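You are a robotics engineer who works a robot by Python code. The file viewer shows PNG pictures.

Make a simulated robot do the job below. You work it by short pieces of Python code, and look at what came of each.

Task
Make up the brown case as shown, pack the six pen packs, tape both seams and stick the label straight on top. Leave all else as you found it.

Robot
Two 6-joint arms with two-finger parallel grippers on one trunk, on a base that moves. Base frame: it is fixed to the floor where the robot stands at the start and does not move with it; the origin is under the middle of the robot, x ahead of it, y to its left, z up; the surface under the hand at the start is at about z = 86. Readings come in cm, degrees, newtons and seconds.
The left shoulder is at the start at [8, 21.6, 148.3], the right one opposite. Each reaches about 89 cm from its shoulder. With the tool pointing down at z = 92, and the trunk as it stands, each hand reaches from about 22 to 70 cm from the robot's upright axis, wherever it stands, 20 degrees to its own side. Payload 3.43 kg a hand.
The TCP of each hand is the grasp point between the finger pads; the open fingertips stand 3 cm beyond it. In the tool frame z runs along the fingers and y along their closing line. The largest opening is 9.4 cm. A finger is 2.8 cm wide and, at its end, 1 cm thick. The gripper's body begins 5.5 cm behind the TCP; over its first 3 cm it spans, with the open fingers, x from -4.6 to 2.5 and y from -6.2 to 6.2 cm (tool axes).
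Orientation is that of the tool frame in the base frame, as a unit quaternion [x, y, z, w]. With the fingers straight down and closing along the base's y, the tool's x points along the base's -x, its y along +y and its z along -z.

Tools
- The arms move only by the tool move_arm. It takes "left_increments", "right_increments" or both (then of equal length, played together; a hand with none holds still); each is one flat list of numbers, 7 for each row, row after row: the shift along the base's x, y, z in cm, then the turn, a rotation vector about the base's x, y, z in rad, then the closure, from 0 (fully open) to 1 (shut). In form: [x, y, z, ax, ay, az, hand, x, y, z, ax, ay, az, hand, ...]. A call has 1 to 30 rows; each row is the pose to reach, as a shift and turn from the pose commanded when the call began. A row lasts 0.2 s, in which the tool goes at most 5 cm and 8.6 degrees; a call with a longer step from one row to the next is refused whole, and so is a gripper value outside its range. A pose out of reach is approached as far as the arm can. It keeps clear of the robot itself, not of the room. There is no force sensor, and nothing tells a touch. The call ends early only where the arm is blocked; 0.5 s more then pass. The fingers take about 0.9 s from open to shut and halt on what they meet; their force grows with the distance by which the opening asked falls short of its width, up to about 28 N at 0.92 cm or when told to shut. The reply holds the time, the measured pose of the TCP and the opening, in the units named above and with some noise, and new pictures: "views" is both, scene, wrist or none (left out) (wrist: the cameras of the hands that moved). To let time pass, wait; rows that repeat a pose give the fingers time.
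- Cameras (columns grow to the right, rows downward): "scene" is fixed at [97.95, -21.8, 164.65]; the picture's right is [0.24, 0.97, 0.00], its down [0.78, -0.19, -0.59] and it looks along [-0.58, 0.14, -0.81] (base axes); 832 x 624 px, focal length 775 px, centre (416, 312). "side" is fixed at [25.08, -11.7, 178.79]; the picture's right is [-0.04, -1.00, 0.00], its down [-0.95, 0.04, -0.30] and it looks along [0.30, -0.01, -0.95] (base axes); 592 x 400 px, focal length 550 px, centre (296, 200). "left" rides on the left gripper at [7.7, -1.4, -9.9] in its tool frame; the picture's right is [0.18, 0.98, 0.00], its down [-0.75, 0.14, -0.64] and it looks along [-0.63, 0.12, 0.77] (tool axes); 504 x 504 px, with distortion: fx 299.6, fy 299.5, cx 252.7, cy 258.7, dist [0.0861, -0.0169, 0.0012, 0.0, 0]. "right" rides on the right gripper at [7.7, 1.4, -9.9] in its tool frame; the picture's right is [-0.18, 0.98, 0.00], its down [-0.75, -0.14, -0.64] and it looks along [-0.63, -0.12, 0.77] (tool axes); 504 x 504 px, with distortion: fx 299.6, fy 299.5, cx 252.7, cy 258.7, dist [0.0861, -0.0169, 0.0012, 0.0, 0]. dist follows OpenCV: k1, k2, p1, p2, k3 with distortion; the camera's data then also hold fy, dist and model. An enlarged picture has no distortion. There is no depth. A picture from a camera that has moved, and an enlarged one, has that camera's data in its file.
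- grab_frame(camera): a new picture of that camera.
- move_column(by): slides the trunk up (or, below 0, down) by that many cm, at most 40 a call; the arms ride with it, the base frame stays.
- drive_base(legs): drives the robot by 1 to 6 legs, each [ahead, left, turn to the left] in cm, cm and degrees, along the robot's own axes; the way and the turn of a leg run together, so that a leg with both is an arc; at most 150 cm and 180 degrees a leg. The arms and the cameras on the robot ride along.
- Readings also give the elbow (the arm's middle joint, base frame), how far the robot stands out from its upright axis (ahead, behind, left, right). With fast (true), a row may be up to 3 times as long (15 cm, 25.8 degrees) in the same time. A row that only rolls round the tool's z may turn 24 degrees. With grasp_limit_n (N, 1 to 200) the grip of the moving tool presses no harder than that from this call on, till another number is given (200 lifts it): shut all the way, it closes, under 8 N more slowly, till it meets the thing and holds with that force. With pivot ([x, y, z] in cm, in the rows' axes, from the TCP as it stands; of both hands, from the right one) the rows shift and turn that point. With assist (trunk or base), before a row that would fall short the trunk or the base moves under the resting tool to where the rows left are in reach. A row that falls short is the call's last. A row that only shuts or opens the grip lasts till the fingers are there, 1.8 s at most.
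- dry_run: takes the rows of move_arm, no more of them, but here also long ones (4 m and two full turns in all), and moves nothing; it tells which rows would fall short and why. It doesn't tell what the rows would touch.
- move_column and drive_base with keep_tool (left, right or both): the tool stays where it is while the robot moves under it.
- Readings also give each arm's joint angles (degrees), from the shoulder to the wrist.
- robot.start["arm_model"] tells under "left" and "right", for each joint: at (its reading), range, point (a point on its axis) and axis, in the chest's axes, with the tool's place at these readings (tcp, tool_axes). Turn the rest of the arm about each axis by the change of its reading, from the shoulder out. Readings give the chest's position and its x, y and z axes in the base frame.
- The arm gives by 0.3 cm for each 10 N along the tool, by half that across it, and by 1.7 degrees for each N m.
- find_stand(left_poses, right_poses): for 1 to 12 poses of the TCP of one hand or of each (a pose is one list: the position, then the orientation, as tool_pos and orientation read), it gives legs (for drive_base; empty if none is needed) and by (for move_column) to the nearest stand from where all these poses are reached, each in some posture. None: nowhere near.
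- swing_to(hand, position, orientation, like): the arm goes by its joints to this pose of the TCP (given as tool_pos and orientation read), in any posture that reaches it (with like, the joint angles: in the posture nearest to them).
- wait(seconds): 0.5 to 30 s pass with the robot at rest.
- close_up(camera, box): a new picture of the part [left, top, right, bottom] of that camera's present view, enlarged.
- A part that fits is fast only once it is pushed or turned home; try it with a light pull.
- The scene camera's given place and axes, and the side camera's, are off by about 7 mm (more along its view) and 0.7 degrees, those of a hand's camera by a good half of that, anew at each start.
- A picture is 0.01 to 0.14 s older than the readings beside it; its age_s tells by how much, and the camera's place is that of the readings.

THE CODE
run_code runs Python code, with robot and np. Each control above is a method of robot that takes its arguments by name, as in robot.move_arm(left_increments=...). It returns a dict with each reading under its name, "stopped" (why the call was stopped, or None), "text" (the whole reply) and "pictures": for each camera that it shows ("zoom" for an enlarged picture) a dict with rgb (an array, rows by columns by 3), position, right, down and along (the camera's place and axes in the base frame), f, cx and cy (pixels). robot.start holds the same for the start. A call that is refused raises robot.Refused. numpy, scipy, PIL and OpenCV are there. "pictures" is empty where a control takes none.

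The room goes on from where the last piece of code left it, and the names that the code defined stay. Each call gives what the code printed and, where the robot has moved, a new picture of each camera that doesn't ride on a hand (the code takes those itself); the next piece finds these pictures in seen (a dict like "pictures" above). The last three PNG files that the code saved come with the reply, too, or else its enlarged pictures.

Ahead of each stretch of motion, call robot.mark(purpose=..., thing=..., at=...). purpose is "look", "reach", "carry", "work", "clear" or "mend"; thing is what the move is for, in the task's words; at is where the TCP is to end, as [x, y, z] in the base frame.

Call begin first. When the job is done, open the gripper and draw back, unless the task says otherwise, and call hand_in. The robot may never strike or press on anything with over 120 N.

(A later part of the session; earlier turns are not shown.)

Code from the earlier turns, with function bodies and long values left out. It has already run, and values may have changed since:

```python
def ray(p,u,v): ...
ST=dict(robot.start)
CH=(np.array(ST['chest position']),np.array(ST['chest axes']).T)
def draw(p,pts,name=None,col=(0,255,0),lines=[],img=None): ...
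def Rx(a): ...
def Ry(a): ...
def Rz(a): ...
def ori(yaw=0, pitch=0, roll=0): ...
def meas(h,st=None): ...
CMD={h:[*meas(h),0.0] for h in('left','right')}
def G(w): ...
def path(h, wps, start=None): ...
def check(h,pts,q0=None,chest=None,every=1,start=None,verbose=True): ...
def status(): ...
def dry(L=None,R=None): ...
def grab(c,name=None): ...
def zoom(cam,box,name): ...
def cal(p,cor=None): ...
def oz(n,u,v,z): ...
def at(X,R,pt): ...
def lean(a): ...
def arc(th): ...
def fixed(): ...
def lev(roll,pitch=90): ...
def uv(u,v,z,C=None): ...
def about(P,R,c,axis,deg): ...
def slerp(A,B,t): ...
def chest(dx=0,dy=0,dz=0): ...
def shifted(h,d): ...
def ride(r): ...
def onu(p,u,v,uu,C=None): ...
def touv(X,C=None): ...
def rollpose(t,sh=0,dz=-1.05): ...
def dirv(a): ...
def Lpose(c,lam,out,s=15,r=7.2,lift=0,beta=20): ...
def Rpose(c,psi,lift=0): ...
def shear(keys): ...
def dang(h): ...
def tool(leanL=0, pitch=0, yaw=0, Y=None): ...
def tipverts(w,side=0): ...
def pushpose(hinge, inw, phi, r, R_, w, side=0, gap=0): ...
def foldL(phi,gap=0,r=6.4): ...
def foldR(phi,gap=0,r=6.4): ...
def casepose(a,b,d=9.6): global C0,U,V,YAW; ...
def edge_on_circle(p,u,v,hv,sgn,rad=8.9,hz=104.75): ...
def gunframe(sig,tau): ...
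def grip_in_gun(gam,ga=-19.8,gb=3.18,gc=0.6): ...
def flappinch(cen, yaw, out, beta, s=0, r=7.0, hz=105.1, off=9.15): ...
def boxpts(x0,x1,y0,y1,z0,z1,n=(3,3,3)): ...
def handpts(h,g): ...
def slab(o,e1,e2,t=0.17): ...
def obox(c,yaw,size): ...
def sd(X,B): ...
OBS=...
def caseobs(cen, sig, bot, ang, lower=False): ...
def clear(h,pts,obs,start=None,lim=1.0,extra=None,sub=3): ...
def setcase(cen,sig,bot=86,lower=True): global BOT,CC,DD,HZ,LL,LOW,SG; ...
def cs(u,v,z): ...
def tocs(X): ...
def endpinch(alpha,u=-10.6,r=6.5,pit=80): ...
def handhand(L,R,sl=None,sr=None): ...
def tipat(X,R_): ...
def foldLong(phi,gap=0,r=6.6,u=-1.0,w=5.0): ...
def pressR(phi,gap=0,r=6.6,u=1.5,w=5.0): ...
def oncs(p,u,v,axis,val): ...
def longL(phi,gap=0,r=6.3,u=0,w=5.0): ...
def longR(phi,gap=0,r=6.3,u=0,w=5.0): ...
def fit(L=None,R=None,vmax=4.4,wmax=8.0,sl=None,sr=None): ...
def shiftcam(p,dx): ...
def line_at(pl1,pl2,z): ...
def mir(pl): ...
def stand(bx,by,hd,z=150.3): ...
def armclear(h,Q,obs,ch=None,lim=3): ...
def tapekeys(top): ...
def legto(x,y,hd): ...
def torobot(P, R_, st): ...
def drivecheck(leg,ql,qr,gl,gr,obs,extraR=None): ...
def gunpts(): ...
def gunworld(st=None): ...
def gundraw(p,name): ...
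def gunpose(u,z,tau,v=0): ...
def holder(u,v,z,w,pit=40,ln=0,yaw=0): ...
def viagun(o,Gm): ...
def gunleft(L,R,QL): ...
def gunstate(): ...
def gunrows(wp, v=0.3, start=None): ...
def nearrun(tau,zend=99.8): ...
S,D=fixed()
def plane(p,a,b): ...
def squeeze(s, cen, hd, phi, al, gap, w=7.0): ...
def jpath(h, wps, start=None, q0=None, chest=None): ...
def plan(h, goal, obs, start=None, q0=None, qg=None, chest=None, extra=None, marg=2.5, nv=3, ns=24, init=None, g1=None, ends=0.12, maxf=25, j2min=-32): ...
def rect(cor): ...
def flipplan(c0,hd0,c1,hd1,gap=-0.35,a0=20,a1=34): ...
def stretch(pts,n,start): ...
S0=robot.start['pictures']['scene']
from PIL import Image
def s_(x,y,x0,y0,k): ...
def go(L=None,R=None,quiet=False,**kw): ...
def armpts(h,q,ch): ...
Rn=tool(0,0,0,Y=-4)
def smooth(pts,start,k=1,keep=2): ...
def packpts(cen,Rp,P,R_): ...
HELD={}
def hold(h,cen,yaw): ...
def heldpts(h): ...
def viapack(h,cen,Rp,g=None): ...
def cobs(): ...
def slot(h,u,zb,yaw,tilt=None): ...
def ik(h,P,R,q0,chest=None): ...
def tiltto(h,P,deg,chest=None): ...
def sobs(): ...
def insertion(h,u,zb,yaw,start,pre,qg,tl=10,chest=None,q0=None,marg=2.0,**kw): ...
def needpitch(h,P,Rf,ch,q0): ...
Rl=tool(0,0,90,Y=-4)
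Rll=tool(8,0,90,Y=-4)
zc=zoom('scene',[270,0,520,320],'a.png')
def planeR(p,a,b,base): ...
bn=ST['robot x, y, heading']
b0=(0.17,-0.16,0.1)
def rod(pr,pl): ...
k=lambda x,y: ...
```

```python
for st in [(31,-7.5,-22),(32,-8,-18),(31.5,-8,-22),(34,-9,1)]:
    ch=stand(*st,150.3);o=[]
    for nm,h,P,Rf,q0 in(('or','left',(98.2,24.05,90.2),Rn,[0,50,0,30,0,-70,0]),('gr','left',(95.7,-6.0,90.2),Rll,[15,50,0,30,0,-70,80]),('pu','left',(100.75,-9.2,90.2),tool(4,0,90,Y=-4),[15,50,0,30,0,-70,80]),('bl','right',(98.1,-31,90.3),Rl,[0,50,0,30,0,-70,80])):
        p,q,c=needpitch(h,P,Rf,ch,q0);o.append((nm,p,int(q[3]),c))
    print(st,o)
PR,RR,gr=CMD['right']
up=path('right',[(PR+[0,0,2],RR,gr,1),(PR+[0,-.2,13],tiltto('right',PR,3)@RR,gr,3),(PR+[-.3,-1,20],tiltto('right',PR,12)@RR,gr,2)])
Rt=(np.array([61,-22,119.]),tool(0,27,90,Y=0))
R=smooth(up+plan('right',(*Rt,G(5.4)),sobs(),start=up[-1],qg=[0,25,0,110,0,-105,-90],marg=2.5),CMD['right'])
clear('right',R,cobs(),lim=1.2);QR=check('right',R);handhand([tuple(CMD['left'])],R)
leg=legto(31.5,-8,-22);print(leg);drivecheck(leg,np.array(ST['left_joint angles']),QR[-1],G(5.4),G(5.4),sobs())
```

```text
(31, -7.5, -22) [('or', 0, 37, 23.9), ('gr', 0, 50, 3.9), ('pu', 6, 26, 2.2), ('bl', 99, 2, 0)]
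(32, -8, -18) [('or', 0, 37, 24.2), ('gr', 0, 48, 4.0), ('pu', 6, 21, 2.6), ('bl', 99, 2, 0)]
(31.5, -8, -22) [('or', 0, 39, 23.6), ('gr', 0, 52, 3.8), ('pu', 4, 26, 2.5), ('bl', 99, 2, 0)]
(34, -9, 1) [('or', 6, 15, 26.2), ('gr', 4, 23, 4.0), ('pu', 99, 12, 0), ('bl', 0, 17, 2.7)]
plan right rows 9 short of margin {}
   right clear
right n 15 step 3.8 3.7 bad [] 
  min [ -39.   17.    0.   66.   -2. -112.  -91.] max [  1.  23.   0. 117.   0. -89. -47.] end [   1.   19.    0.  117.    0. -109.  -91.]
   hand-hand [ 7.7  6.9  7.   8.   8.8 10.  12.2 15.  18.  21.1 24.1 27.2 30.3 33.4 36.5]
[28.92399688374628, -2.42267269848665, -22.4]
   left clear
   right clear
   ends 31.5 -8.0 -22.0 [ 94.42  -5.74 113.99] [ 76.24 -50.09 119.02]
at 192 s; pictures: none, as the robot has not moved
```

```python
go(None,R,quiet=True)
robot.mark(purpose='reach',thing='purple pen pack',at=[100.8,-9.2,90.2])
ride(robot.drive_base(legs=[leg])); status(); print(ST['robot x, y, heading'])
pl=grab('left','l.png'); pr=grab('right','r.png')
```

```text
STOPPED stopped in leg 1: the robot was blocked (the scanner: something stands in the base's way); the commanded pose is now the measured one time_s: 203.4
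left_tool_pos: [91.18, -0.89, 113.96]
left_orientation: [0.122, 0.974, -0.023, 0.188]
left_grip_width: 5.46
left_joint angles: [4.7, 17.7, 0.0, 109.3, -0.1, -105.2, 0.1]
left_elbow: [57.08, 7.44, 116.71]
right_tool_pos: [75.05, -46.32, 119.01]
right_orientation: [-0.561, 0.795, -0.19, 0.132]
right_grip_width: 5.39
right_joint angles: [1.1, 18.7, 0.0, 117.0, 0.1, -108.8, -90.6]
right_
left [ 91.18  -0.89 113.96] err [0. 0. 0.] ang 0.0 w 5.46 q [   5.   18.    0.  109.   -0. -105.    0.]
right [ 75.05 -46.32 119.01] err [0. 0. 0.] ang 0.0 w 5.39 q [   1.   19.    0.  117.    0. -109.  -91.]
t 203.4 chest [28.5, -6.25, 150.32]
[28.4, -5.72, -18.8]
at 203 s; pictures: scene, side, l.png, r.png
```

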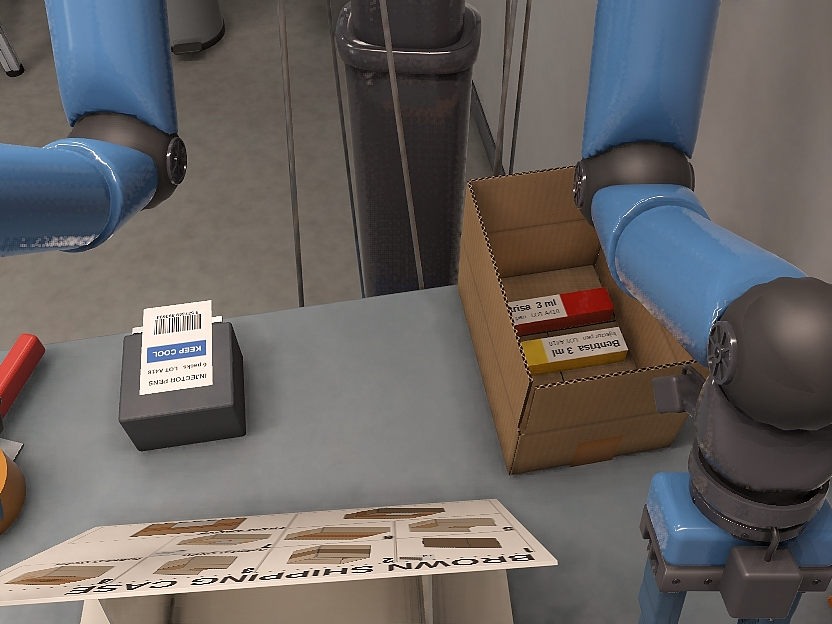

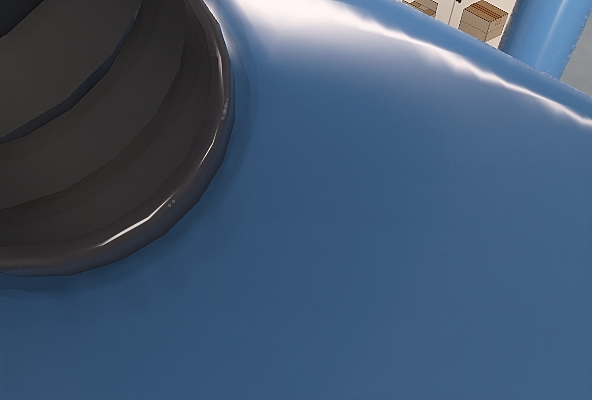

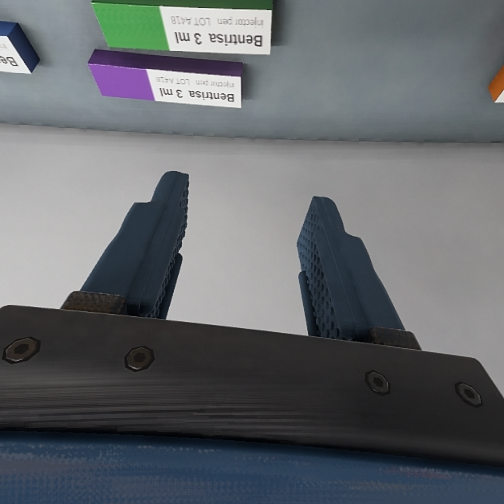

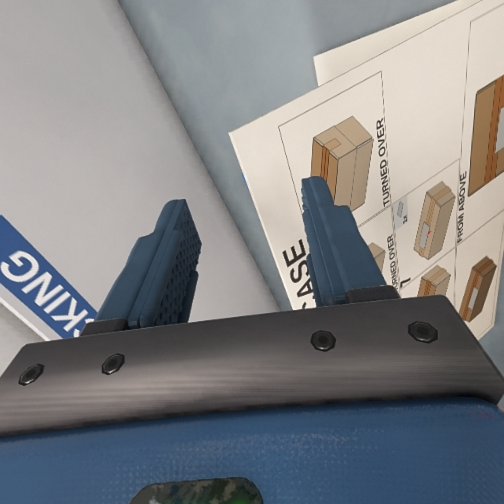

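```python
zp=zoom('left',[70,0,290,140],'a.png'); zb=zoom('left',[0,0,100,100],'b.png')
print('card corner',oz(pr,229,132,112),'scene',oz(S,0,604,112), 'top-left',oz(S,557,564,112))
for st in [(32,-10.5,-22),(32,-11,-25),(33,-11,-20),(34,-11,0),(34,-11,-2)]:
    ch=stand(*st,150.3);o=[]
    for nm,h,P,Rf,q0 in(('or','left',(98.2,24.05,90.2),Rn,[0,50,0,30,0,-70,0]),('gr','left',(95.7,-6.0,90.2),Rll,[15,50,0,30,0,-70,80]),('pu','left',(100.75,-9.2,90.2),Rll,[15,50,0,30,0,-70,80]),('bl','right',(98.1,-31,90.3),Rl,[0,50,0,30,0,-70,80])):
        p,q,c=needpitch(h,P,Rf,ch,q0);o.append((nm,p,int(q[3]),c))
    print(st,o,round(np.hypot(47.8-st[0],27-st[1]),1))
```

```text
card corner [ 78.56 -50.06 112.  ] scene [ 78.76 -45.09 112.  ] top-left [ 85.11  -8.52 112.  ]
(32, -10.5, -22) [('or', 0, 37, 22.7), ('gr', 0, 56, 3.3), ('pu', 0, 26, 3.4), ('bl', 99, 2, 0)] 40.7
(32, -11, -25) [('or', 0, 40, 22.1), ('gr', 0, 60, 3.1), ('pu', 0, 35, 2.4), ('bl', 99, 2, 0)] 41.2
(33, -11, -20) [('or', 0, 40, 22.6), ('gr', 0, 57, 3.3), ('pu', 0, 30, 3.1), ('bl', 99, 2, 0)] 40.8
(34, -11, 0) [('or', 8, 25, 25.3), ('gr', 2, 26, 3.9), ('pu', 22, 24, 0.6), ('bl', 2, 23, 1.5)] 40.4
(34, -11, -2) [('or', 6, 25, 25.1), ('gr', 0, 27, 4.1), ('pu', 18, 23, 1.2), ('bl', 4, 22, 1.4)] 40.4
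at 203 s; pictures: a.png, b.png
```

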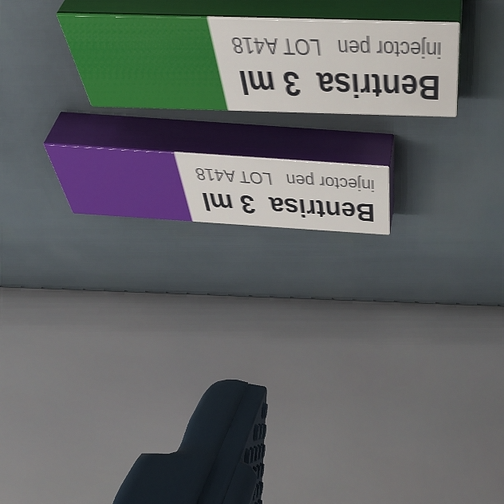

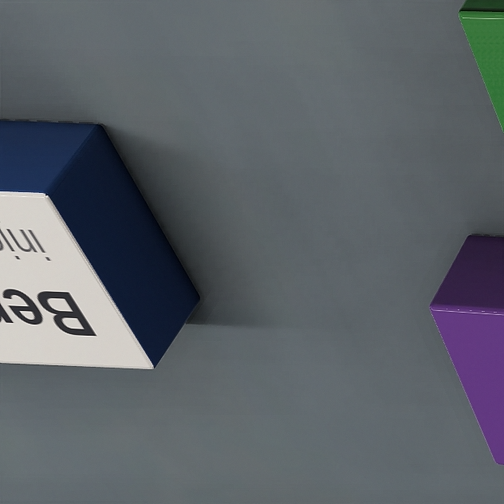

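```python
def packfrom(p,pts,z=88.5):
    X=np.array([oz(p,*q,z) for q in pts]);c=X.mean(0);e=[X[(i+1)%4]-X[i] for i in range(4)];ln=[np.linalg.norm(x) for x in e];i=int(np.argmax(ln));d=e[i]-e[(i+2)%4]
    print('  centre',c,'heading %.1f'%((np.degrees(np.arctan2(d[1],d[0]))+45)%180-45),'sides',np.round(ln,2));return c
packfrom(zp,[(57,12),(460,16),(457,116),(91,106)]);packfrom(zp,[(44,145),(391,165),(389,233),(74,213)])
print('blue',oz(zb,48,194,88.5),oz(zb,154,368,88.5),oz(zb,103,124,86),oz(zb,200,297,86),oz(zb,0,191,88.5),oz(zb,0,362,88.5))
leg=legto(32,-10.5,-22);print(leg)
ride(robot.drive_base(legs=[leg])); status(); print(ST['robot x, y, heading'])
pl=grab('left','l.png')
```

```text
centre [95.51 -8.61 88.5 ] heading 86.8 sides [15.47  3.52 15.58  3.37]
  centre [100.59 -11.87  88.5 ] heading 84.8 sides [15.61  3.32 15.44  3.25]
blue [ 95.91 -25.81  88.5 ] [ 99.22 -26.07  88.5 ] [ 95.9  -25.79  86.  ] [ 99.19 -26.06  86.  ] [ 95.82 -26.72  88.5 ] [ 98.99 -29.35  88.5 ]
[5.04104470790352, -3.225767776423494, -3.1999999999999993]
STOPPED stopped in leg 1: the robot was blocked (the scanner: something stands in the base's way); the commanded pose is now the measured one time_s: 205.6
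left_tool_pos: [91.33, -1.22, 114.1]
left_orientation: [0.123, 0.974, -0.023, 0.188]
left_grip_width: 5.46
left_joint angles: [4.7, 17.7, 0.0, 109.3, -0.1, -105.2, 0.1]
left_elbow: [57.35, 7.74, 116.86]
right_tool_pos: [75.28, -46.46, 119.01]
right_orientation: [-0.56, 0.795, -0.191, 0.132]
right_grip_width: 5.39
right_joint angles: [1.1, 18.7, 0.0, 117.0, 0.1, -108.8, -90.6]
right_e
left [ 91.33  -1.22 114.1 ] err [0. 0. 0.] ang 0.0 w 5.46 q [   5.   18.    0.  109.   -0. -105.    0.]
right [ 75.28 -46.46 119.01] err [0. 0. 0.] ang 0.0 w 5.39 q [   1.   19.    0.  117.    0. -109.  -91.]
t 205.6 chest [28.6, -6.4, 150.24]
[28.43, -6.17, -19.0]
at 206 s; pictures: scene, side, l.png
```

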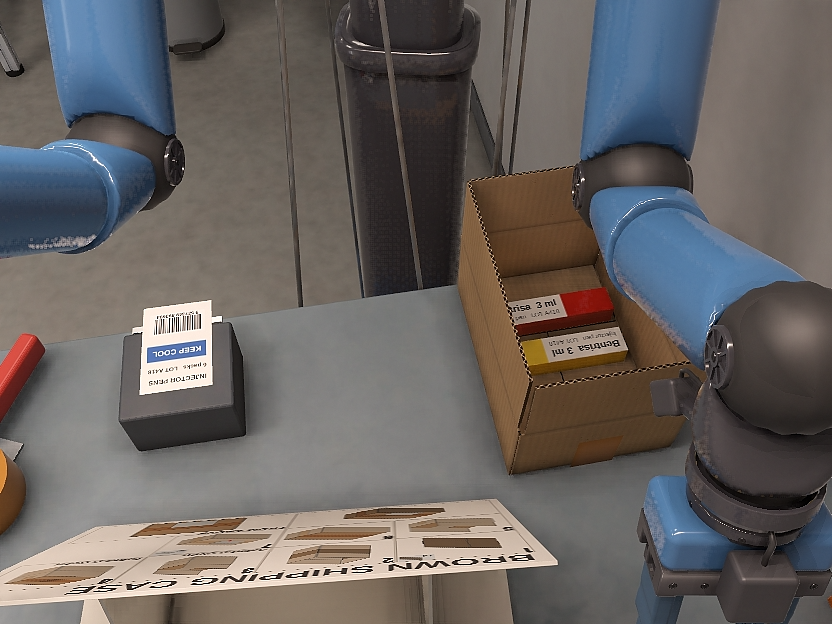

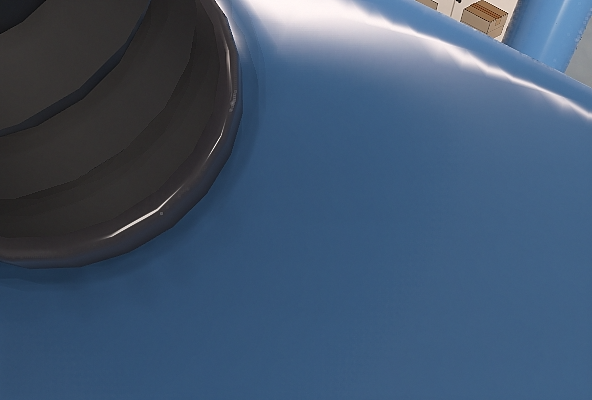

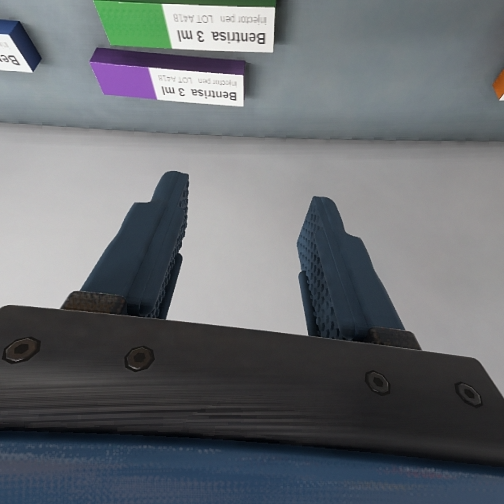

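```python
S1=grab('scene');b1=ST['robot x, y, heading']
old={'Ro':planeR(zc,(224,0),(303,587),bn),'Rm':planeR(zc,(241,0),(300,440),bn),'Ri':planeR(zc,(271,70),(312,587),bn),'R4':planeR(zc,(320,275),(308,460),bn),'Lo':planeR(zc,(615,0),(607,335),bn),'Lm':planeR(zc,(571,0),(546,460),bn),'L3':planeR(zc,(533,0),(538,380),bn),'Li':planeR(S0,k(470,0),k(605,795),b0)}
new={'a':planeR(S1,(279,0),(299,305),b1),'b':planeR(S1,(325,0),(361,295),b1),'c':planeR(S1,(383,0),(421,288),b1),'d':planeR(S1,(510,0),(496,172),b1),'e':planeR(S1,(525,0),(510,172),b1)}
for kn,(n1,d1) in new.items():
    for ko,(n2,d2) in old.items():
        X=[np.linalg.solve(np.array([n1,n2,[0,0,1]]),[d1,d2,z])[:2] for z in(30,86,125)]
        if max(np.linalg.norm(x) for x in X)<26: print(kn,ko,np.round(X,1).tolist())
zoom('scene',[260,0,560,320],'a.png')
```

```text
a Ro [[17.1, -16.0], [2.5, -14.7], [-7.6, -13.7]]
a Ri [[17.0, -16.0], [8.6, -13.2], [2.7, -11.3]]
a R4 [[8.8, -17.9], [13.6, -12.1], [16.9, -8.0]]
b Rm [[-20.4, -10.9], [-18.6, -11.4], [-17.4, -11.8]]
b Ri [[-21.0, -11.0], [-13.8, -10.3], [-8.7, -9.8]]
b R4 [[-20.0, -10.8], [-3.3, -7.9], [8.3, -5.9]]
c Lm [[10.5, 8.2], [18.2, 4.7], [23.7, 2.3]]
c L3 [[12.0, 8.5], [15.7, 4.3], [18.3, 1.3]]
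c Li [[22.8, 10.5], [11.3, 3.4], [3.4, -1.5]]
d Lo [[17.0, 13.2], [9.3, 11.9], [4.0, 11.1]]
d Lm [[-6.4, 13.9], [-4.3, 12.3], [-2.8, 11.3]]
d L3 [[-7.5, 13.9], [-14.3, 12.6], [-19.0, 11.7]]
e Lo [[9.5, 15.7], [3.5, 13.9], [-0.8, 12.7]]
e Lm [[-15.0, 16.8], [-10.8, 14.5], [-7.8, 13.0]]
at 206 s; pictures: a.png
```

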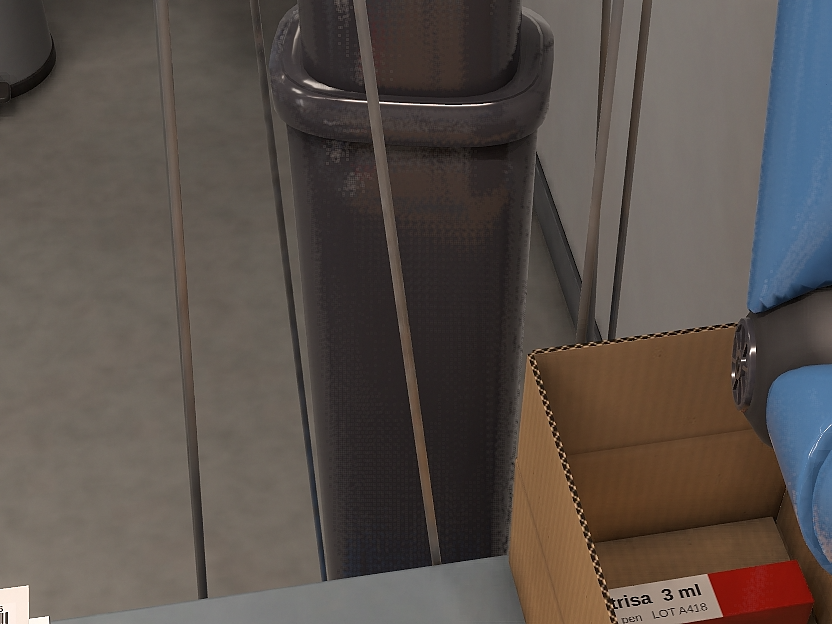

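```python
OBS['strut']=slab(np.array([89.6,-9.4,86.]),np.array([78.3-84.8,-49.9+8.3,0]),np.array([84.8-89.6,-8.3+9.4,26]))
PK={'orange':(np.array([96.05,24.2,87.25]),-3.6),'green':(np.array([95.51,-8.62,87.25]),86.5),'purple':(np.array([100.57,-11.87,87.25]),85.2),'blue':(np.array([96.95,-33.63,87.25]),85.5)}
for n,(c,a) in PK.items(): OBS[n]=obox(c,a,(15.45,3.37,2.5))
print(CH)
def crossgrasp(n,off=2.0,lean=6,pit=0,z=90.25):
    c,a=PK[n];return np.r_[(c+off*dirv(a))[:2],z],tool(lean,pit,90,Y=a-90)
for pit in(0,2,4):
    gp=crossgrasp('green',pit=pit);q,e=ik('left',*gp,[0,50,0,30,0,-70,80]);print(pit,q.round(),round(e,2),round(float(sd(armpts('left',q,None),OBS['card']).min()-3.9),1))
gp=crossgrasp('green',pit=2)
L=plan('left',(gp[0]+[0,0,4],gp[1],G(4.4)),sobs(),qg=[0,45,0,40,0,-75,80],marg=2.2)
QL=check('left',L);clear('left',L,sobs(),lim=2);armclear('left',QL,sobs(),lim=2);dry(L,None);print(np.round([r[0] for r in L],0).tolist())
```

```text
(array([ 28.6 ,  -6.4 , 150.24]), array([[ 0.94,  0.33,  0.  ],
       [-0.33,  0.94, -0.  ],
       [-0.  ,  0.  ,  1.  ]]))
0 [  2.  41.   0.  29.   6. -68. 101.] 0.0 3.3
2 [  2.  38.   0.  35.   6. -69. 101.] 0.0 2.9
4 [  2.  35.   0.  39.   5. -69. 102.] 0.0 2.7
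plan left rows 14 short of margin {}
left n 14 step 2.1 7.4 bad [] 
  min [   2.   19.    0.   50.   -1. -103.    7.] max [  5.  34.   0. 104.   5. -80. 103.] end [  2.  34.   0.  50.   5. -80. 103.]
   left clear
   arm left clear
every row is in reach
[[93.0, -2.0, 113.0], [94.0, -2.0, 111.0], [95.0, -2.0, 109.0], [96.0, -2.0, 108.0], [96.0, -2.0, 106.0], [97.0, -2.0, 105.0], [97.0, -3.0, 104.0], [97.0, -3.0, 102.0], [96.0, -4.0, 101.0], [96.0, -4.0, 100.0], [96.0, -5.0, 98.0], [96.0, -5.0, 97.0], [96.0, -6.0, 95.0], [96.0, -7.0, 94.0]]
at 206 s; pictures: scene, side
```

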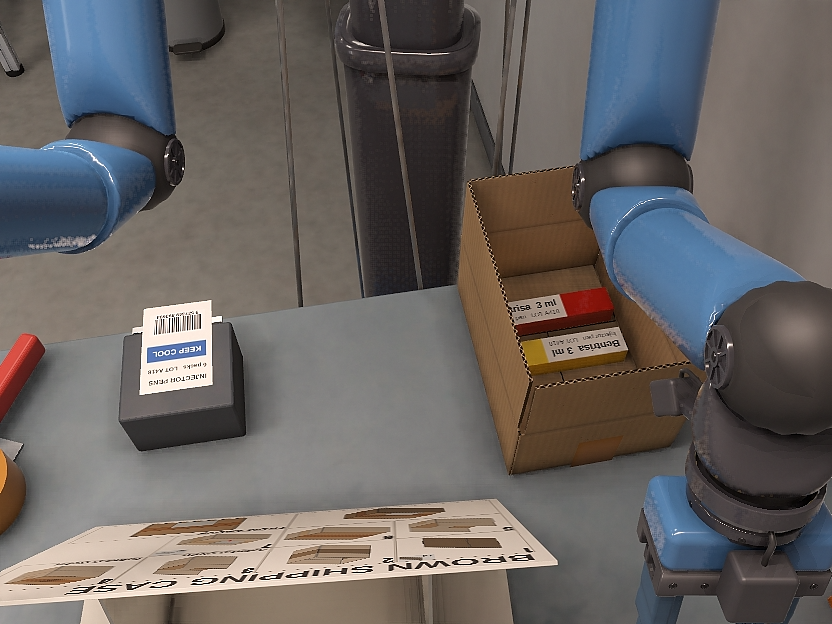

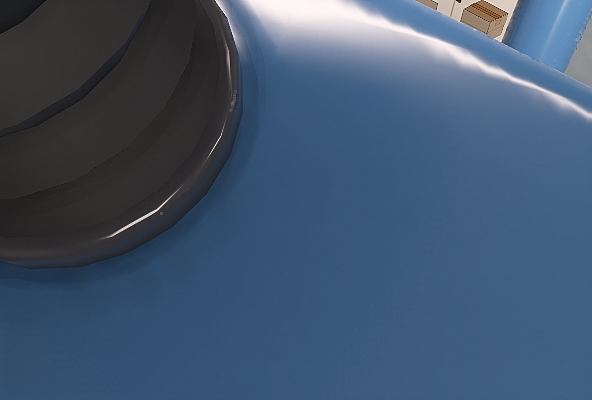

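```python
gp=crossgrasp('green',pit=0)
L=plan('left',(gp[0]+[0,0,2.8],gp[1],G(4.4)),sobs(),qg=[0,45,0,40,0,-75,100],marg=2.2)
robot.mark(purpose='reach',thing='green pen pack',at=list(map(float,gp[0])))
go(L,None); pl=grab('left','l.png')
def showtips(h,p,zs,name,w):
    P_,R_=meas(h);X=[]
    for s in(-1,1):
        for d in(0,1.0):
            for x in(-1.3,1.3):
                t=P_+R_@[x,s*(w/2+d),3];X.append(np.r_[t[:2],zs])
    draw(cal(p),X,name)
zt=zoom('left',[130,60,400,330],'a.png');showtips('left',zt,88.5,'b.png',4.4)
```

```text
plan left rows 14 short of margin {}
left [95.55 -6.54 92.95] err [-0.08  0.08 -0.1 ] ang 0.4 w 4.43 q [  2.  36.   0.  42.   6. -77. 102.]
right [ 75.29 -46.47 119.  ] err [ 0.01 -0.01 -0.01] ang 0.0 w 5.39 q [   1.   19.    0.  117.    0. -109.  -91.]
t 208.8 chest [28.62, -6.42, 150.24]
at 209 s; pictures: scene, side, l.png, a.png, b.png
```

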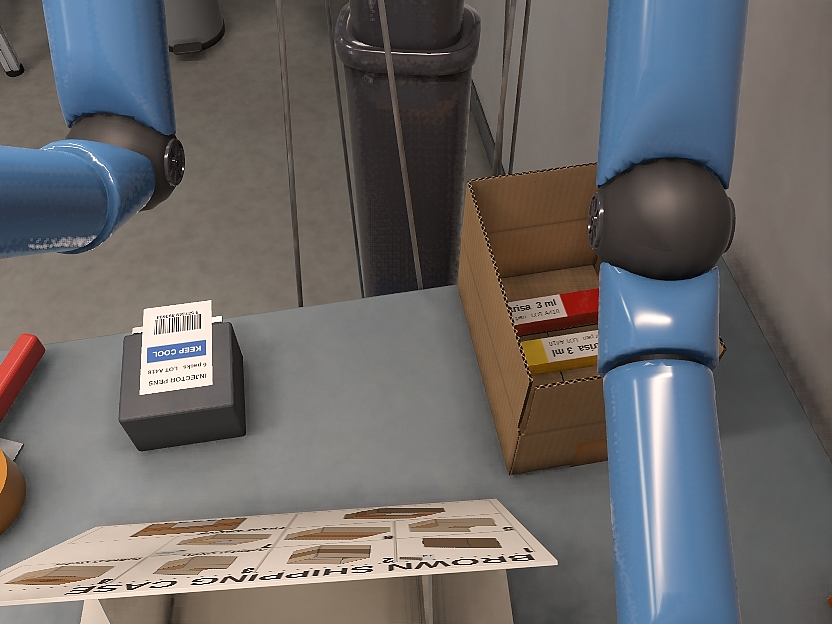

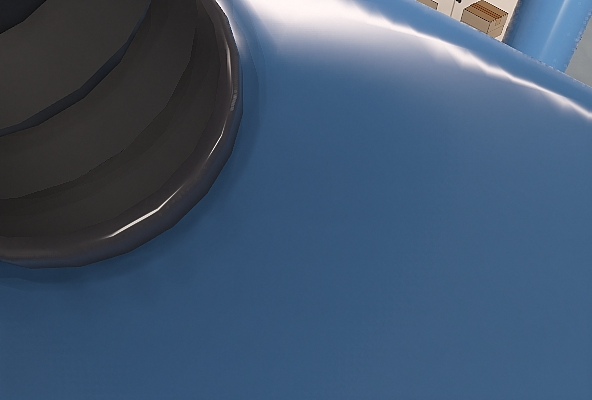

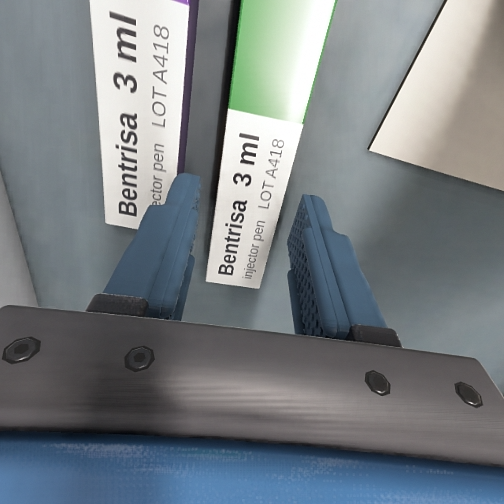

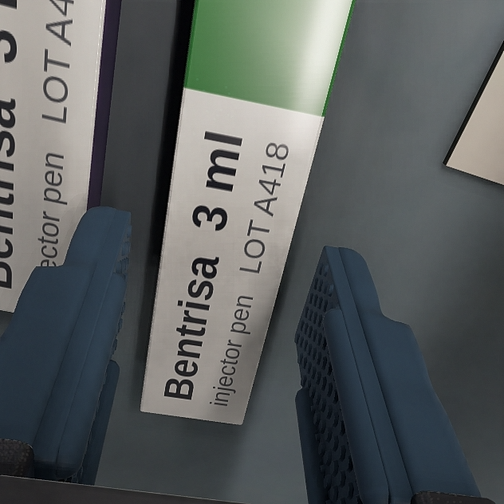

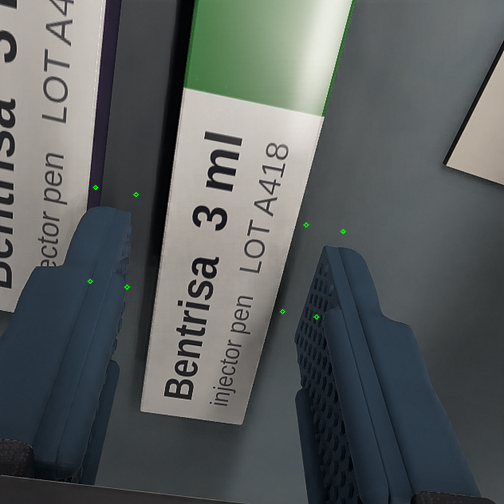

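```python
e1,e2=oz(zt,141,411,88.5),oz(zt,243,424,88.5);m1,m2=oz(zt,184,88,88.5),oz(zt,324,117,88.5);print(e1,e2,m1,m2)
d=(e1+e2-m1-m2);ag=np.degrees(np.arctan2(d[1],d[0]));cg=(e1+e2)/2-7.73*dirv(ag);print(cg,ag)
P1=gp[0]+[-.28,0,-.1]
L=path('left',[(P1+[0,0,1.7],None,None,1),(P1,None,None,2)])
go(L,None,quiet=True); go([(*CMD['left'][:2],G(2.75))],None)
hold('left',np.r_[cg[:2],87.25],ag);OBS.pop('green')
HELD['left'][0][1]=0
OBS['yellow']=obox(cs(-.1,-.3,87.6),SG+90,(15.45,3.37,2.5));OBS['red']=obox(cs(-5.8,0,87.9),SG+90,(15.45,3.37,2.5))
PL,RL,gl=CMD['left']
for tl in(8,12,16):
    top=slot('left',6.0,107,90,tiltto('left',cs(6,0,0),tl));print(tl,ik('left',top[0],top[1],[0,-20,0,140,0,-105,100]))
for z in(99,93,86.75):print(z,ik('left',*slot('left',6.0,z,90)[:2],[0,-20,0,140,0,-105,100]))
```

```text
[97.23 -1.35 88.5 ] [93.93 -1.17 88.5 ] [ 96.65 -10.81  88.5 ] [ 93.35 -10.6   88.5 ]
[95.11 -8.98 88.5 ] 86.48728114455604
left [95.31 -6.52 89.99] err [-0.04  0.1  -0.16] ang 0.4 w 3.27 q [  2.  39.   0.  31.   6. -69. 101.]
right [ 75.29 -46.46 119.  ] err [ 0.01  0.   -0.01] ang 0.0 w 5.39 q [   1.   19.    0.  117.    0. -109.  -91.]
t 210.4 chest [28.61, -6.4, 150.24]
pack in tool [2.17 0.06 2.98]
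8 (array([  20.08,  -25.27,    0.  ,  147.  ,    9.39, -115.  ,   89.36]), 2.0489248535595452)
12 (array([  22.41,  -28.06,    0.  ,  147.  ,   10.94, -109.1 ,   86.76]), 2.665429717324099)
16 (array([  25.25,  -31.69,    0.  ,  147.  ,   12.91, -102.05,   83.36]), 3.1034734780574946)
99 (array([  16.86,  -26.34,    0.  ,  136.09,    6.19, -109.43,   90.68]), 3.4131295111553817e-12)
93 (array([ 16.86, -27.72,   0.  , 126.04,   5.9 , -98.06,  89.44]), 2.4244998138233126e-13)
86.75 (array([ 16.85, -27.03,   0.  , 114.4 ,   5.85, -87.17,  88.32]), 6.138992413485849e-11)
at 210 s; pictures: scene, side
```

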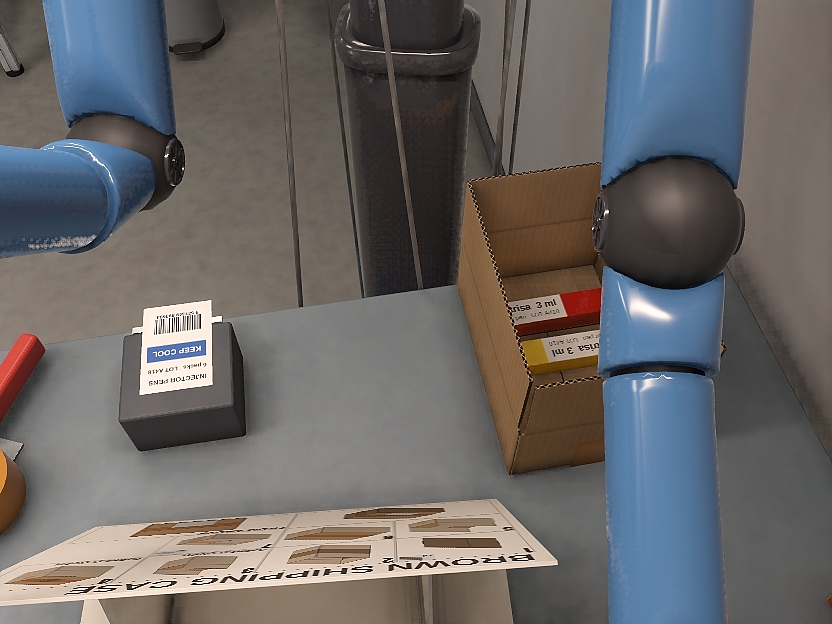

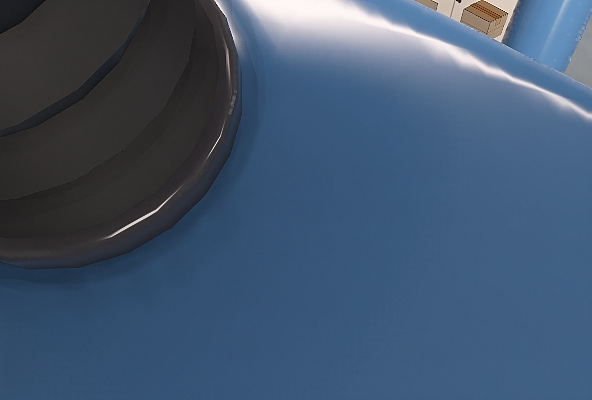

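```python
def sl(h,u,zb,yaw,pit=0,ln=0,v=0,g=None):
    Rp=Rz(SG)@Ry(-pit)@Rx(-ln)@Rz(yaw);return viapack(h,cs(u,v,zb+1.25),Rp,g)
for u,zb in((14,106.6),(12,106.4),(10.5,105),(9.5,102),(8.5,99),(7.8,96)):
    o=[]
    for pit,ln in((3,0),(6,0),(9,0),(12,0),(6,-6),(9,-6),(12,-6)):
        q,e=ik('left',*sl('left',u,zb,90,pit,ln)[:2],[10,-20,0,140,0,-105,100]);o.append((pit,ln,int(q[1]),int(q[3]),int(q[5]),round(e,1)))
    print(u,zb,o)
```

```text
14 106.6 [(3, 0, -14, 137, -114, 3.4), (6, 0, -14, 139, -114, 2.2), (9, 0, -14, 140, -114, 1.0), (12, 0, -15, 142, -114, 0.0), (6, -6, -14, 139, -114, 2.5), (9, -6, -15, 141, -114, 1.3), (12, -6, -15, 142, -114, 0.1)]
12 106.4 [(3, 0, -17, 140, -114, 3.0), (6, 0, -17, 141, -114, 1.8), (9, 0, -18, 143, -114, 0.7), (12, 0, -19, 144, -113, 0.0), (6, -6, -17, 142, -114, 2.1), (9, -6, -18, 143, -114, 0.9), (12, -6, -18, 145, -114, 0.0)]
10.5 105 [(3, 0, -19, 140, -114, 1.8), (6, 0, -19, 142, -114, 0.7), (9, 0, -20, 143, -113, 0.0), (12, 0, -23, 144, -108, 0.0), (6, -6, -19, 142, -114, 0.9), (9, -6, -20, 143, -114, 0.0), (12, -6, -23, 145, -109, 0.0)]
9.5 102 [(3, 0, -20, 137, -114, 0.0), (6, 0, -22, 139, -110, 0.0), (9, 0, -25, 140, -105, 0.0), (12, 0, -27, 141, -101, 0.0), (6, -6, -22, 139, -110, 0.0), (9, -6, -24, 140, -106, 0.0), (12, -6, -27, 141, -102, 0.0)]
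8.5 99 [(3, 0, -24, 134, -107, 0.0), (6, 0, -26, 135, -103, 0.0), (9, 0, -28, 136, -98, 0.0), (12, 0, -30, 137, -94, 0.0), (6, -6, -25, 136, -104, 0.0), (9, -6, -28, 137, -99, 0.0), (12, -6, -30, 138, -95, 0.0)]
7.8 96 [(3, 0, -26, 130, -100, 0.0), (6, 0, -28, 131, -96, 0.0), (9, 0, -30, 132, -92, 0.0), (12, 0, -32, 133, -88, 0.0), (6, -6, -28, 132, -97, 0.0), (9, -6, -30, 132, -93, 0.0), (12, -6, -32, 133, -88, 0.0)]
at 210 s; pictures: none, as the robot has not moved
```

```python
def entry(h,u,zb,yaw,start,v=0):
    return path(h,[(*sl(h,11.3,106.2,yaw,14,v=v),1),(*sl(h,9.6,103.2,yaw,10,v=v),1),(*sl(h,8.3,99.5,yaw,6,v=v),1),(*sl(h,7.2,95.8,yaw,3,v=v),1),(*sl(h,u+.1,zb+3.2,yaw,0,v=v),2),(*sl(h,u,zb+.7,yaw,v=v),1),(*sl(h,u,zb,yaw,v=v),1)],start=start)
pre=[(PL+[0,0,1.5],RL,gl),(PL+[0,.6,4.5],RL,gl)]
A=plan('left',sl('left',14.5,107.2,90,15),sobs(),start=pre[-1],qg=[15,-15,0,142,5,-110,90],extra=heldpts('left'),marg=2.5,maxf=40)
Lg=smooth(pre+A,CMD['left'])+entry('left',6.0,86.8,90,A[-1])
QL=check('left',Lg);clear('left',Lg,cobs(),lim=1.2,extra=heldpts('left'));armclear('left',QL,cobs(),lim=2);dry(Lg,None);print(np.round([r[0] for r in Lg],0).tolist())
```

```text
plan left rows 10 short of margin {}
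left n 20 step 3.8 4.0 bad [] 
  min [   3.  -28.    0.   40.    2. -112.   88.] max [ 17.  36.   0. 146.   7. -75. 102.] end [ 17. -27.   0. 114.   6. -87.  88.]
   left ('pack', 'table') {0: 0.8, 19: 0.8}
   left ('pack', 'flap far') {13: 0.9}
   left ('tip', 'flap far') {13: 0.9}
   left ('finger', 'flap far') {14: 1.1}
   left ('body', 'flap left') {16: 0.9, 17: 0.7, 18: 0.7, 19: 0.7}
   arm left clear
every row is in reach
[[95.0, -6.0, 92.0], [95.0, -5.0, 94.0], [95.0, -3.0, 97.0], [94.0, -0.0, 99.0], [92.0, 2.0, 101.0], [89.0, 4.0, 104.0], [87.0, 5.0, 106.0], [84.0, 6.0, 108.0], [81.0, 6.0, 110.0], [77.0, 7.0, 111.0], [73.0, 8.0, 111.0], [69.0, 8.0, 111.0], [66.0, 8.0, 110.0], [65.0, 8.0, 107.0], [64.0, 8.0, 103.0], [63.0, 8.0, 100.0], [62.0, 8.0, 97.0], [62.0, 8.0, 94.0], [62.0, 8.0, 91.0], [62.0, 8.0, 91.0]]
at 210 s; pictures: scene, side
```

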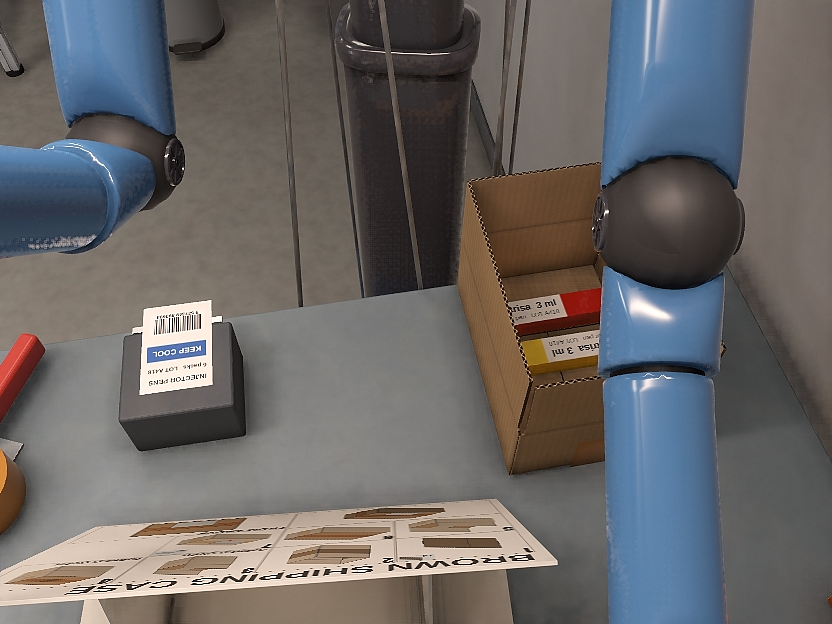

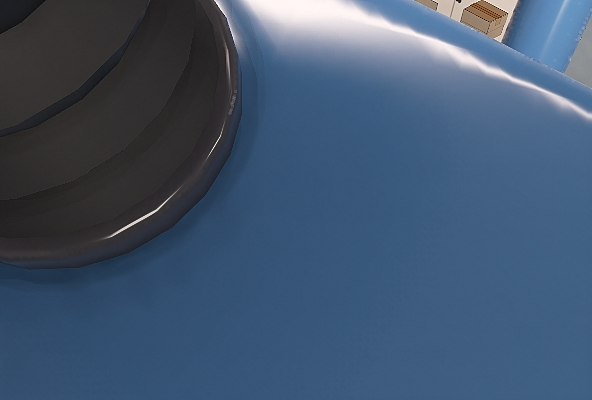

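```python
robot.mark(purpose='carry',thing='green pen pack',at=list(map(float,Lg[-1][0])))
go(Lg[:13],None)
def showpack(h,box,name='b.png'):
    P_,R_=meas(h);print('pack centre',tocs(P_+R_@HELD[h][0]));zb=zoom('scene',box,name);X=(boxpts(-7.73,7.73,-1.7,1.7,-1.25,1.25,(2,2,2))@HELD[h][1].T+HELD[h][0])@R_.T+P_
    draw(cal(zb),list(X),name);return zb
zb=showpack('left',[470,170,790,410])
```

```text
left [ 66.28   8.42 110.05] err [ 0.07  0.22 -0.06] ang 0.3 w 3.27 q [  18.  -23.    0.  146.    7. -109.   90.]
right [ 74.97 -46.47 118.97] err [-0.31 -0.01 -0.04] ang 0.1 w 5.39 q [   1.   19.    0.  117.    0. -109.  -91.]
t 213.5 chest [28.37, -6.47, 150.35]
pack centre [ 11.36   0.21 107.41]
at 213 s; pictures: scene, side, b.png
```

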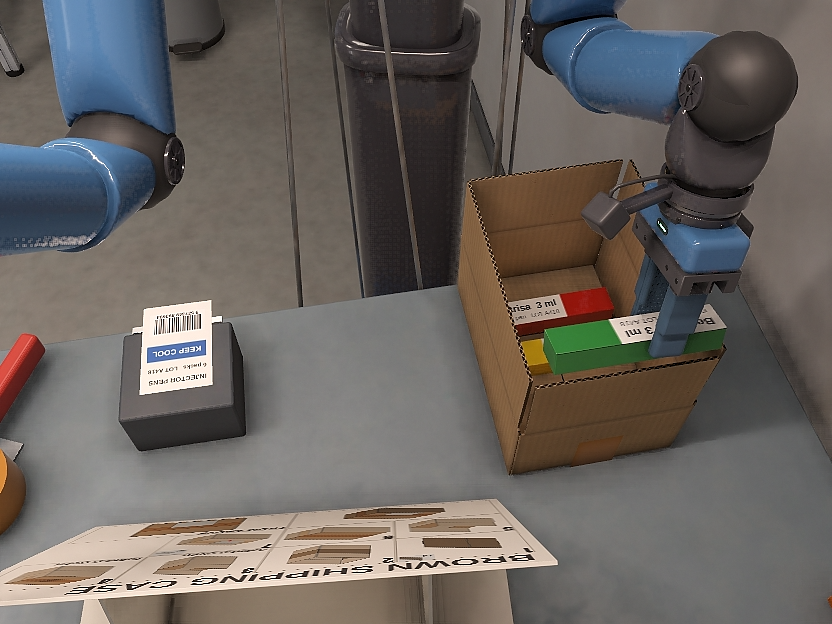

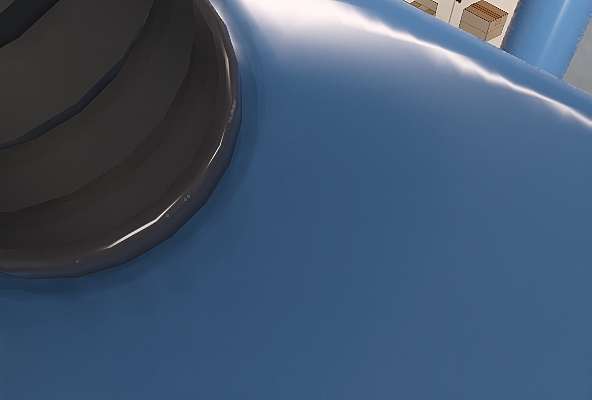

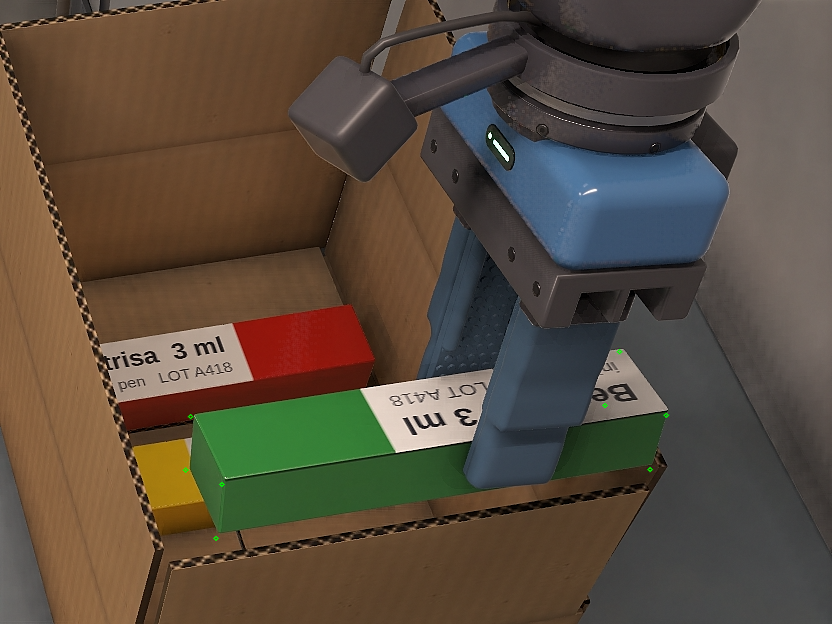

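```python
Li=entry('left',6.0,86.85,90,CMD['left'],v=-.55)[1:]
go(Li,None)
robot.mark(purpose='clear',thing='green pen pack',at=list(map(float,Lg[11][0])))
go([(*CMD['left'][:2],G(4.3))],None,quiet=True)
OBS['green']=obox(cs(6.0,-.3,87.9),SG+90,(15.45,3.37,2.5))
out=[(p,r,G(4.3)) for p,r,g in Li[::-1][2:]]+[(p,r,G(4.5)) for p,r,g in(Lg[12],Lg[11])]
co,ao=PK['orange']
for pit in(2,4,6,8):
    gp=(np.r_[(co+2.6*dirv(ao))[:2],90.2],ori(ao,pit));q,e=ik('left',*gp,[-30,50,0,30,0,-70,20]);print(pit,q.round(),round(e,2))
gp=(np.r_[(co+2.6*dirv(ao))[:2],90.2],ori(ao,5))
A=plan('left',(gp[0]+[-.3,0,3.2],gp[1],G(5.2)),sobs(),start=out[-1],qg=[-30,45,0,40,0,-70,20],marg=2.5)
L=smooth(out+A,CMD['left']);QL=check('left',L);clear('left',L,cobs(),lim=1.0);armclear('left',QL,cobs(),lim=2);dry(L,None)
```

```text
left [61.57  8.07 90.77] err [ 0.02  0.13 -0.07] ang 0.3 w 3.27 q [ 16. -27.   0. 114.   6. -87.  89.]
right [ 75.16 -46.44 119.04] err [-0.12  0.02  0.03] ang 0.0 w 5.39 q [   1.   19.    0.  117.    0. -109.  -91.]
t 216.0 chest [28.57, -6.52, 150.23]
2 [ 32.  49.   0.  12.   1. -59. -17.] 0.3
4 [ 33.  45.   0.  21.   1. -62. -18.] 0.0
6 [ 33.  41.   0.  29.   2. -64. -18.] 0.0
8 [ 33.  38.   0.  34.   3. -64. -18.] 0.0
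plan left rows 13 short of margin {}
left n 20 step 3.7 7.1 bad [] 
  min [  15.  -28.    0.   44.    2. -112.  -18.] max [ 33.  36.   0. 145.   7. -75.  91.] end [ 33.  36.   0.  44.   2. -75. -18.]
   left ('tip', 'green') {0: 0.4}
   left ('finger', 'flap far') {3: 0.9, 4: 0.5}
   left ('tip', 'flap far') {4: 0.0, 5: 0.6}
   arm left clear
every row is in reach
at 217 s; pictures: scene, side
```

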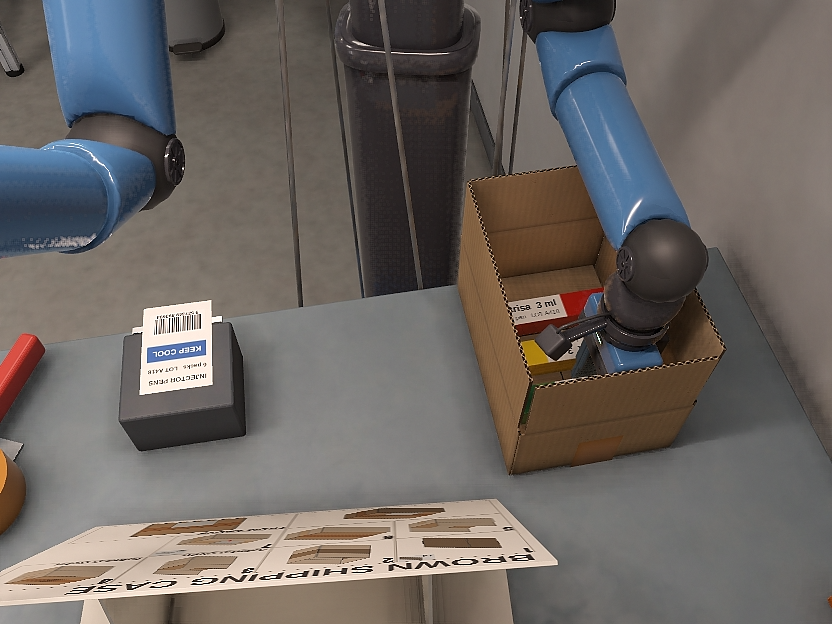

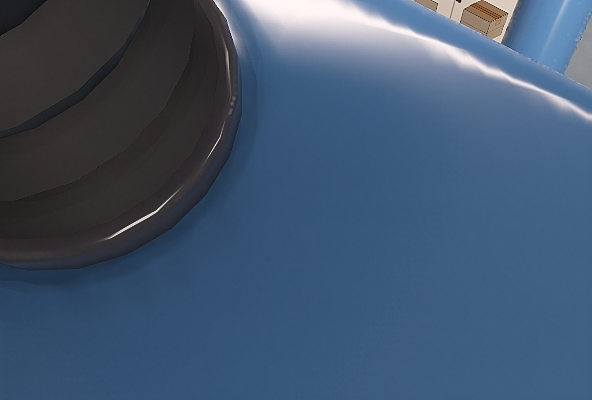

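```python
def exitrows(h,Li,tops):
    o=[(p,r,g) for p,r,g in Li[::-1][2:]]+list(tops);ws=[4.3,3.4,1.5,1.0,1.0,1.0,1.0,1.0,1.0]
    return [(p-DD*.3*min(i,1),r,G(ws[i])) for i,(p,r,g) in enumerate(o)]
out=exitrows('left',Li,[Lg[12],Lg[11]])
A=plan('left',(gp[0]+[-.3,0,3.2],gp[1],G(5.2)),sobs(),start=out[-1],qg=[30,45,0,40,0,-70,-20],marg=2.5)
L=out+A;QL=check('left',L);clear('left',L,cobs(),lim=1.3)
robot.mark(purpose='reach',thing='orange pen pack',at=list(map(float,gp[0])))
go(L,None)
pl=grab('left','l.png');zt=zoom('left',[130,30,400,330],'a.png');showtips('left',zt,88.5,'a.png',5.2)
```

```text
plan left rows 12 short of margin {}
left n 19 step 4.0 7.5 bad [] 
  min [  15.  -28.    0.   44.    2. -112.  -18.] max [ 33.  36.   0. 146.   7. -75.  92.] end [ 33.  36.   0.  44.   2. -75. -18.]
   left ('tip', 'green') {0: 0.4}
   left ('body', 'flap left') {0: 1.3}
left [98.39 24.06 93.39] err [ 0.05  0.02 -0.01] ang 0.2 w 5.1 q [ 33.  36.   0.  43.   2. -74. -18.]
right [ 75.16 -46.44 119.03] err [-0.12  0.02  0.02] ang 0.0 w 5.39 q [   1.   19.    0.  117.    0. -109.  -91.]
t 221.2 chest [28.57, -6.52, 150.23]
at 221 s; pictures: scene, side, l.png, a.png
```

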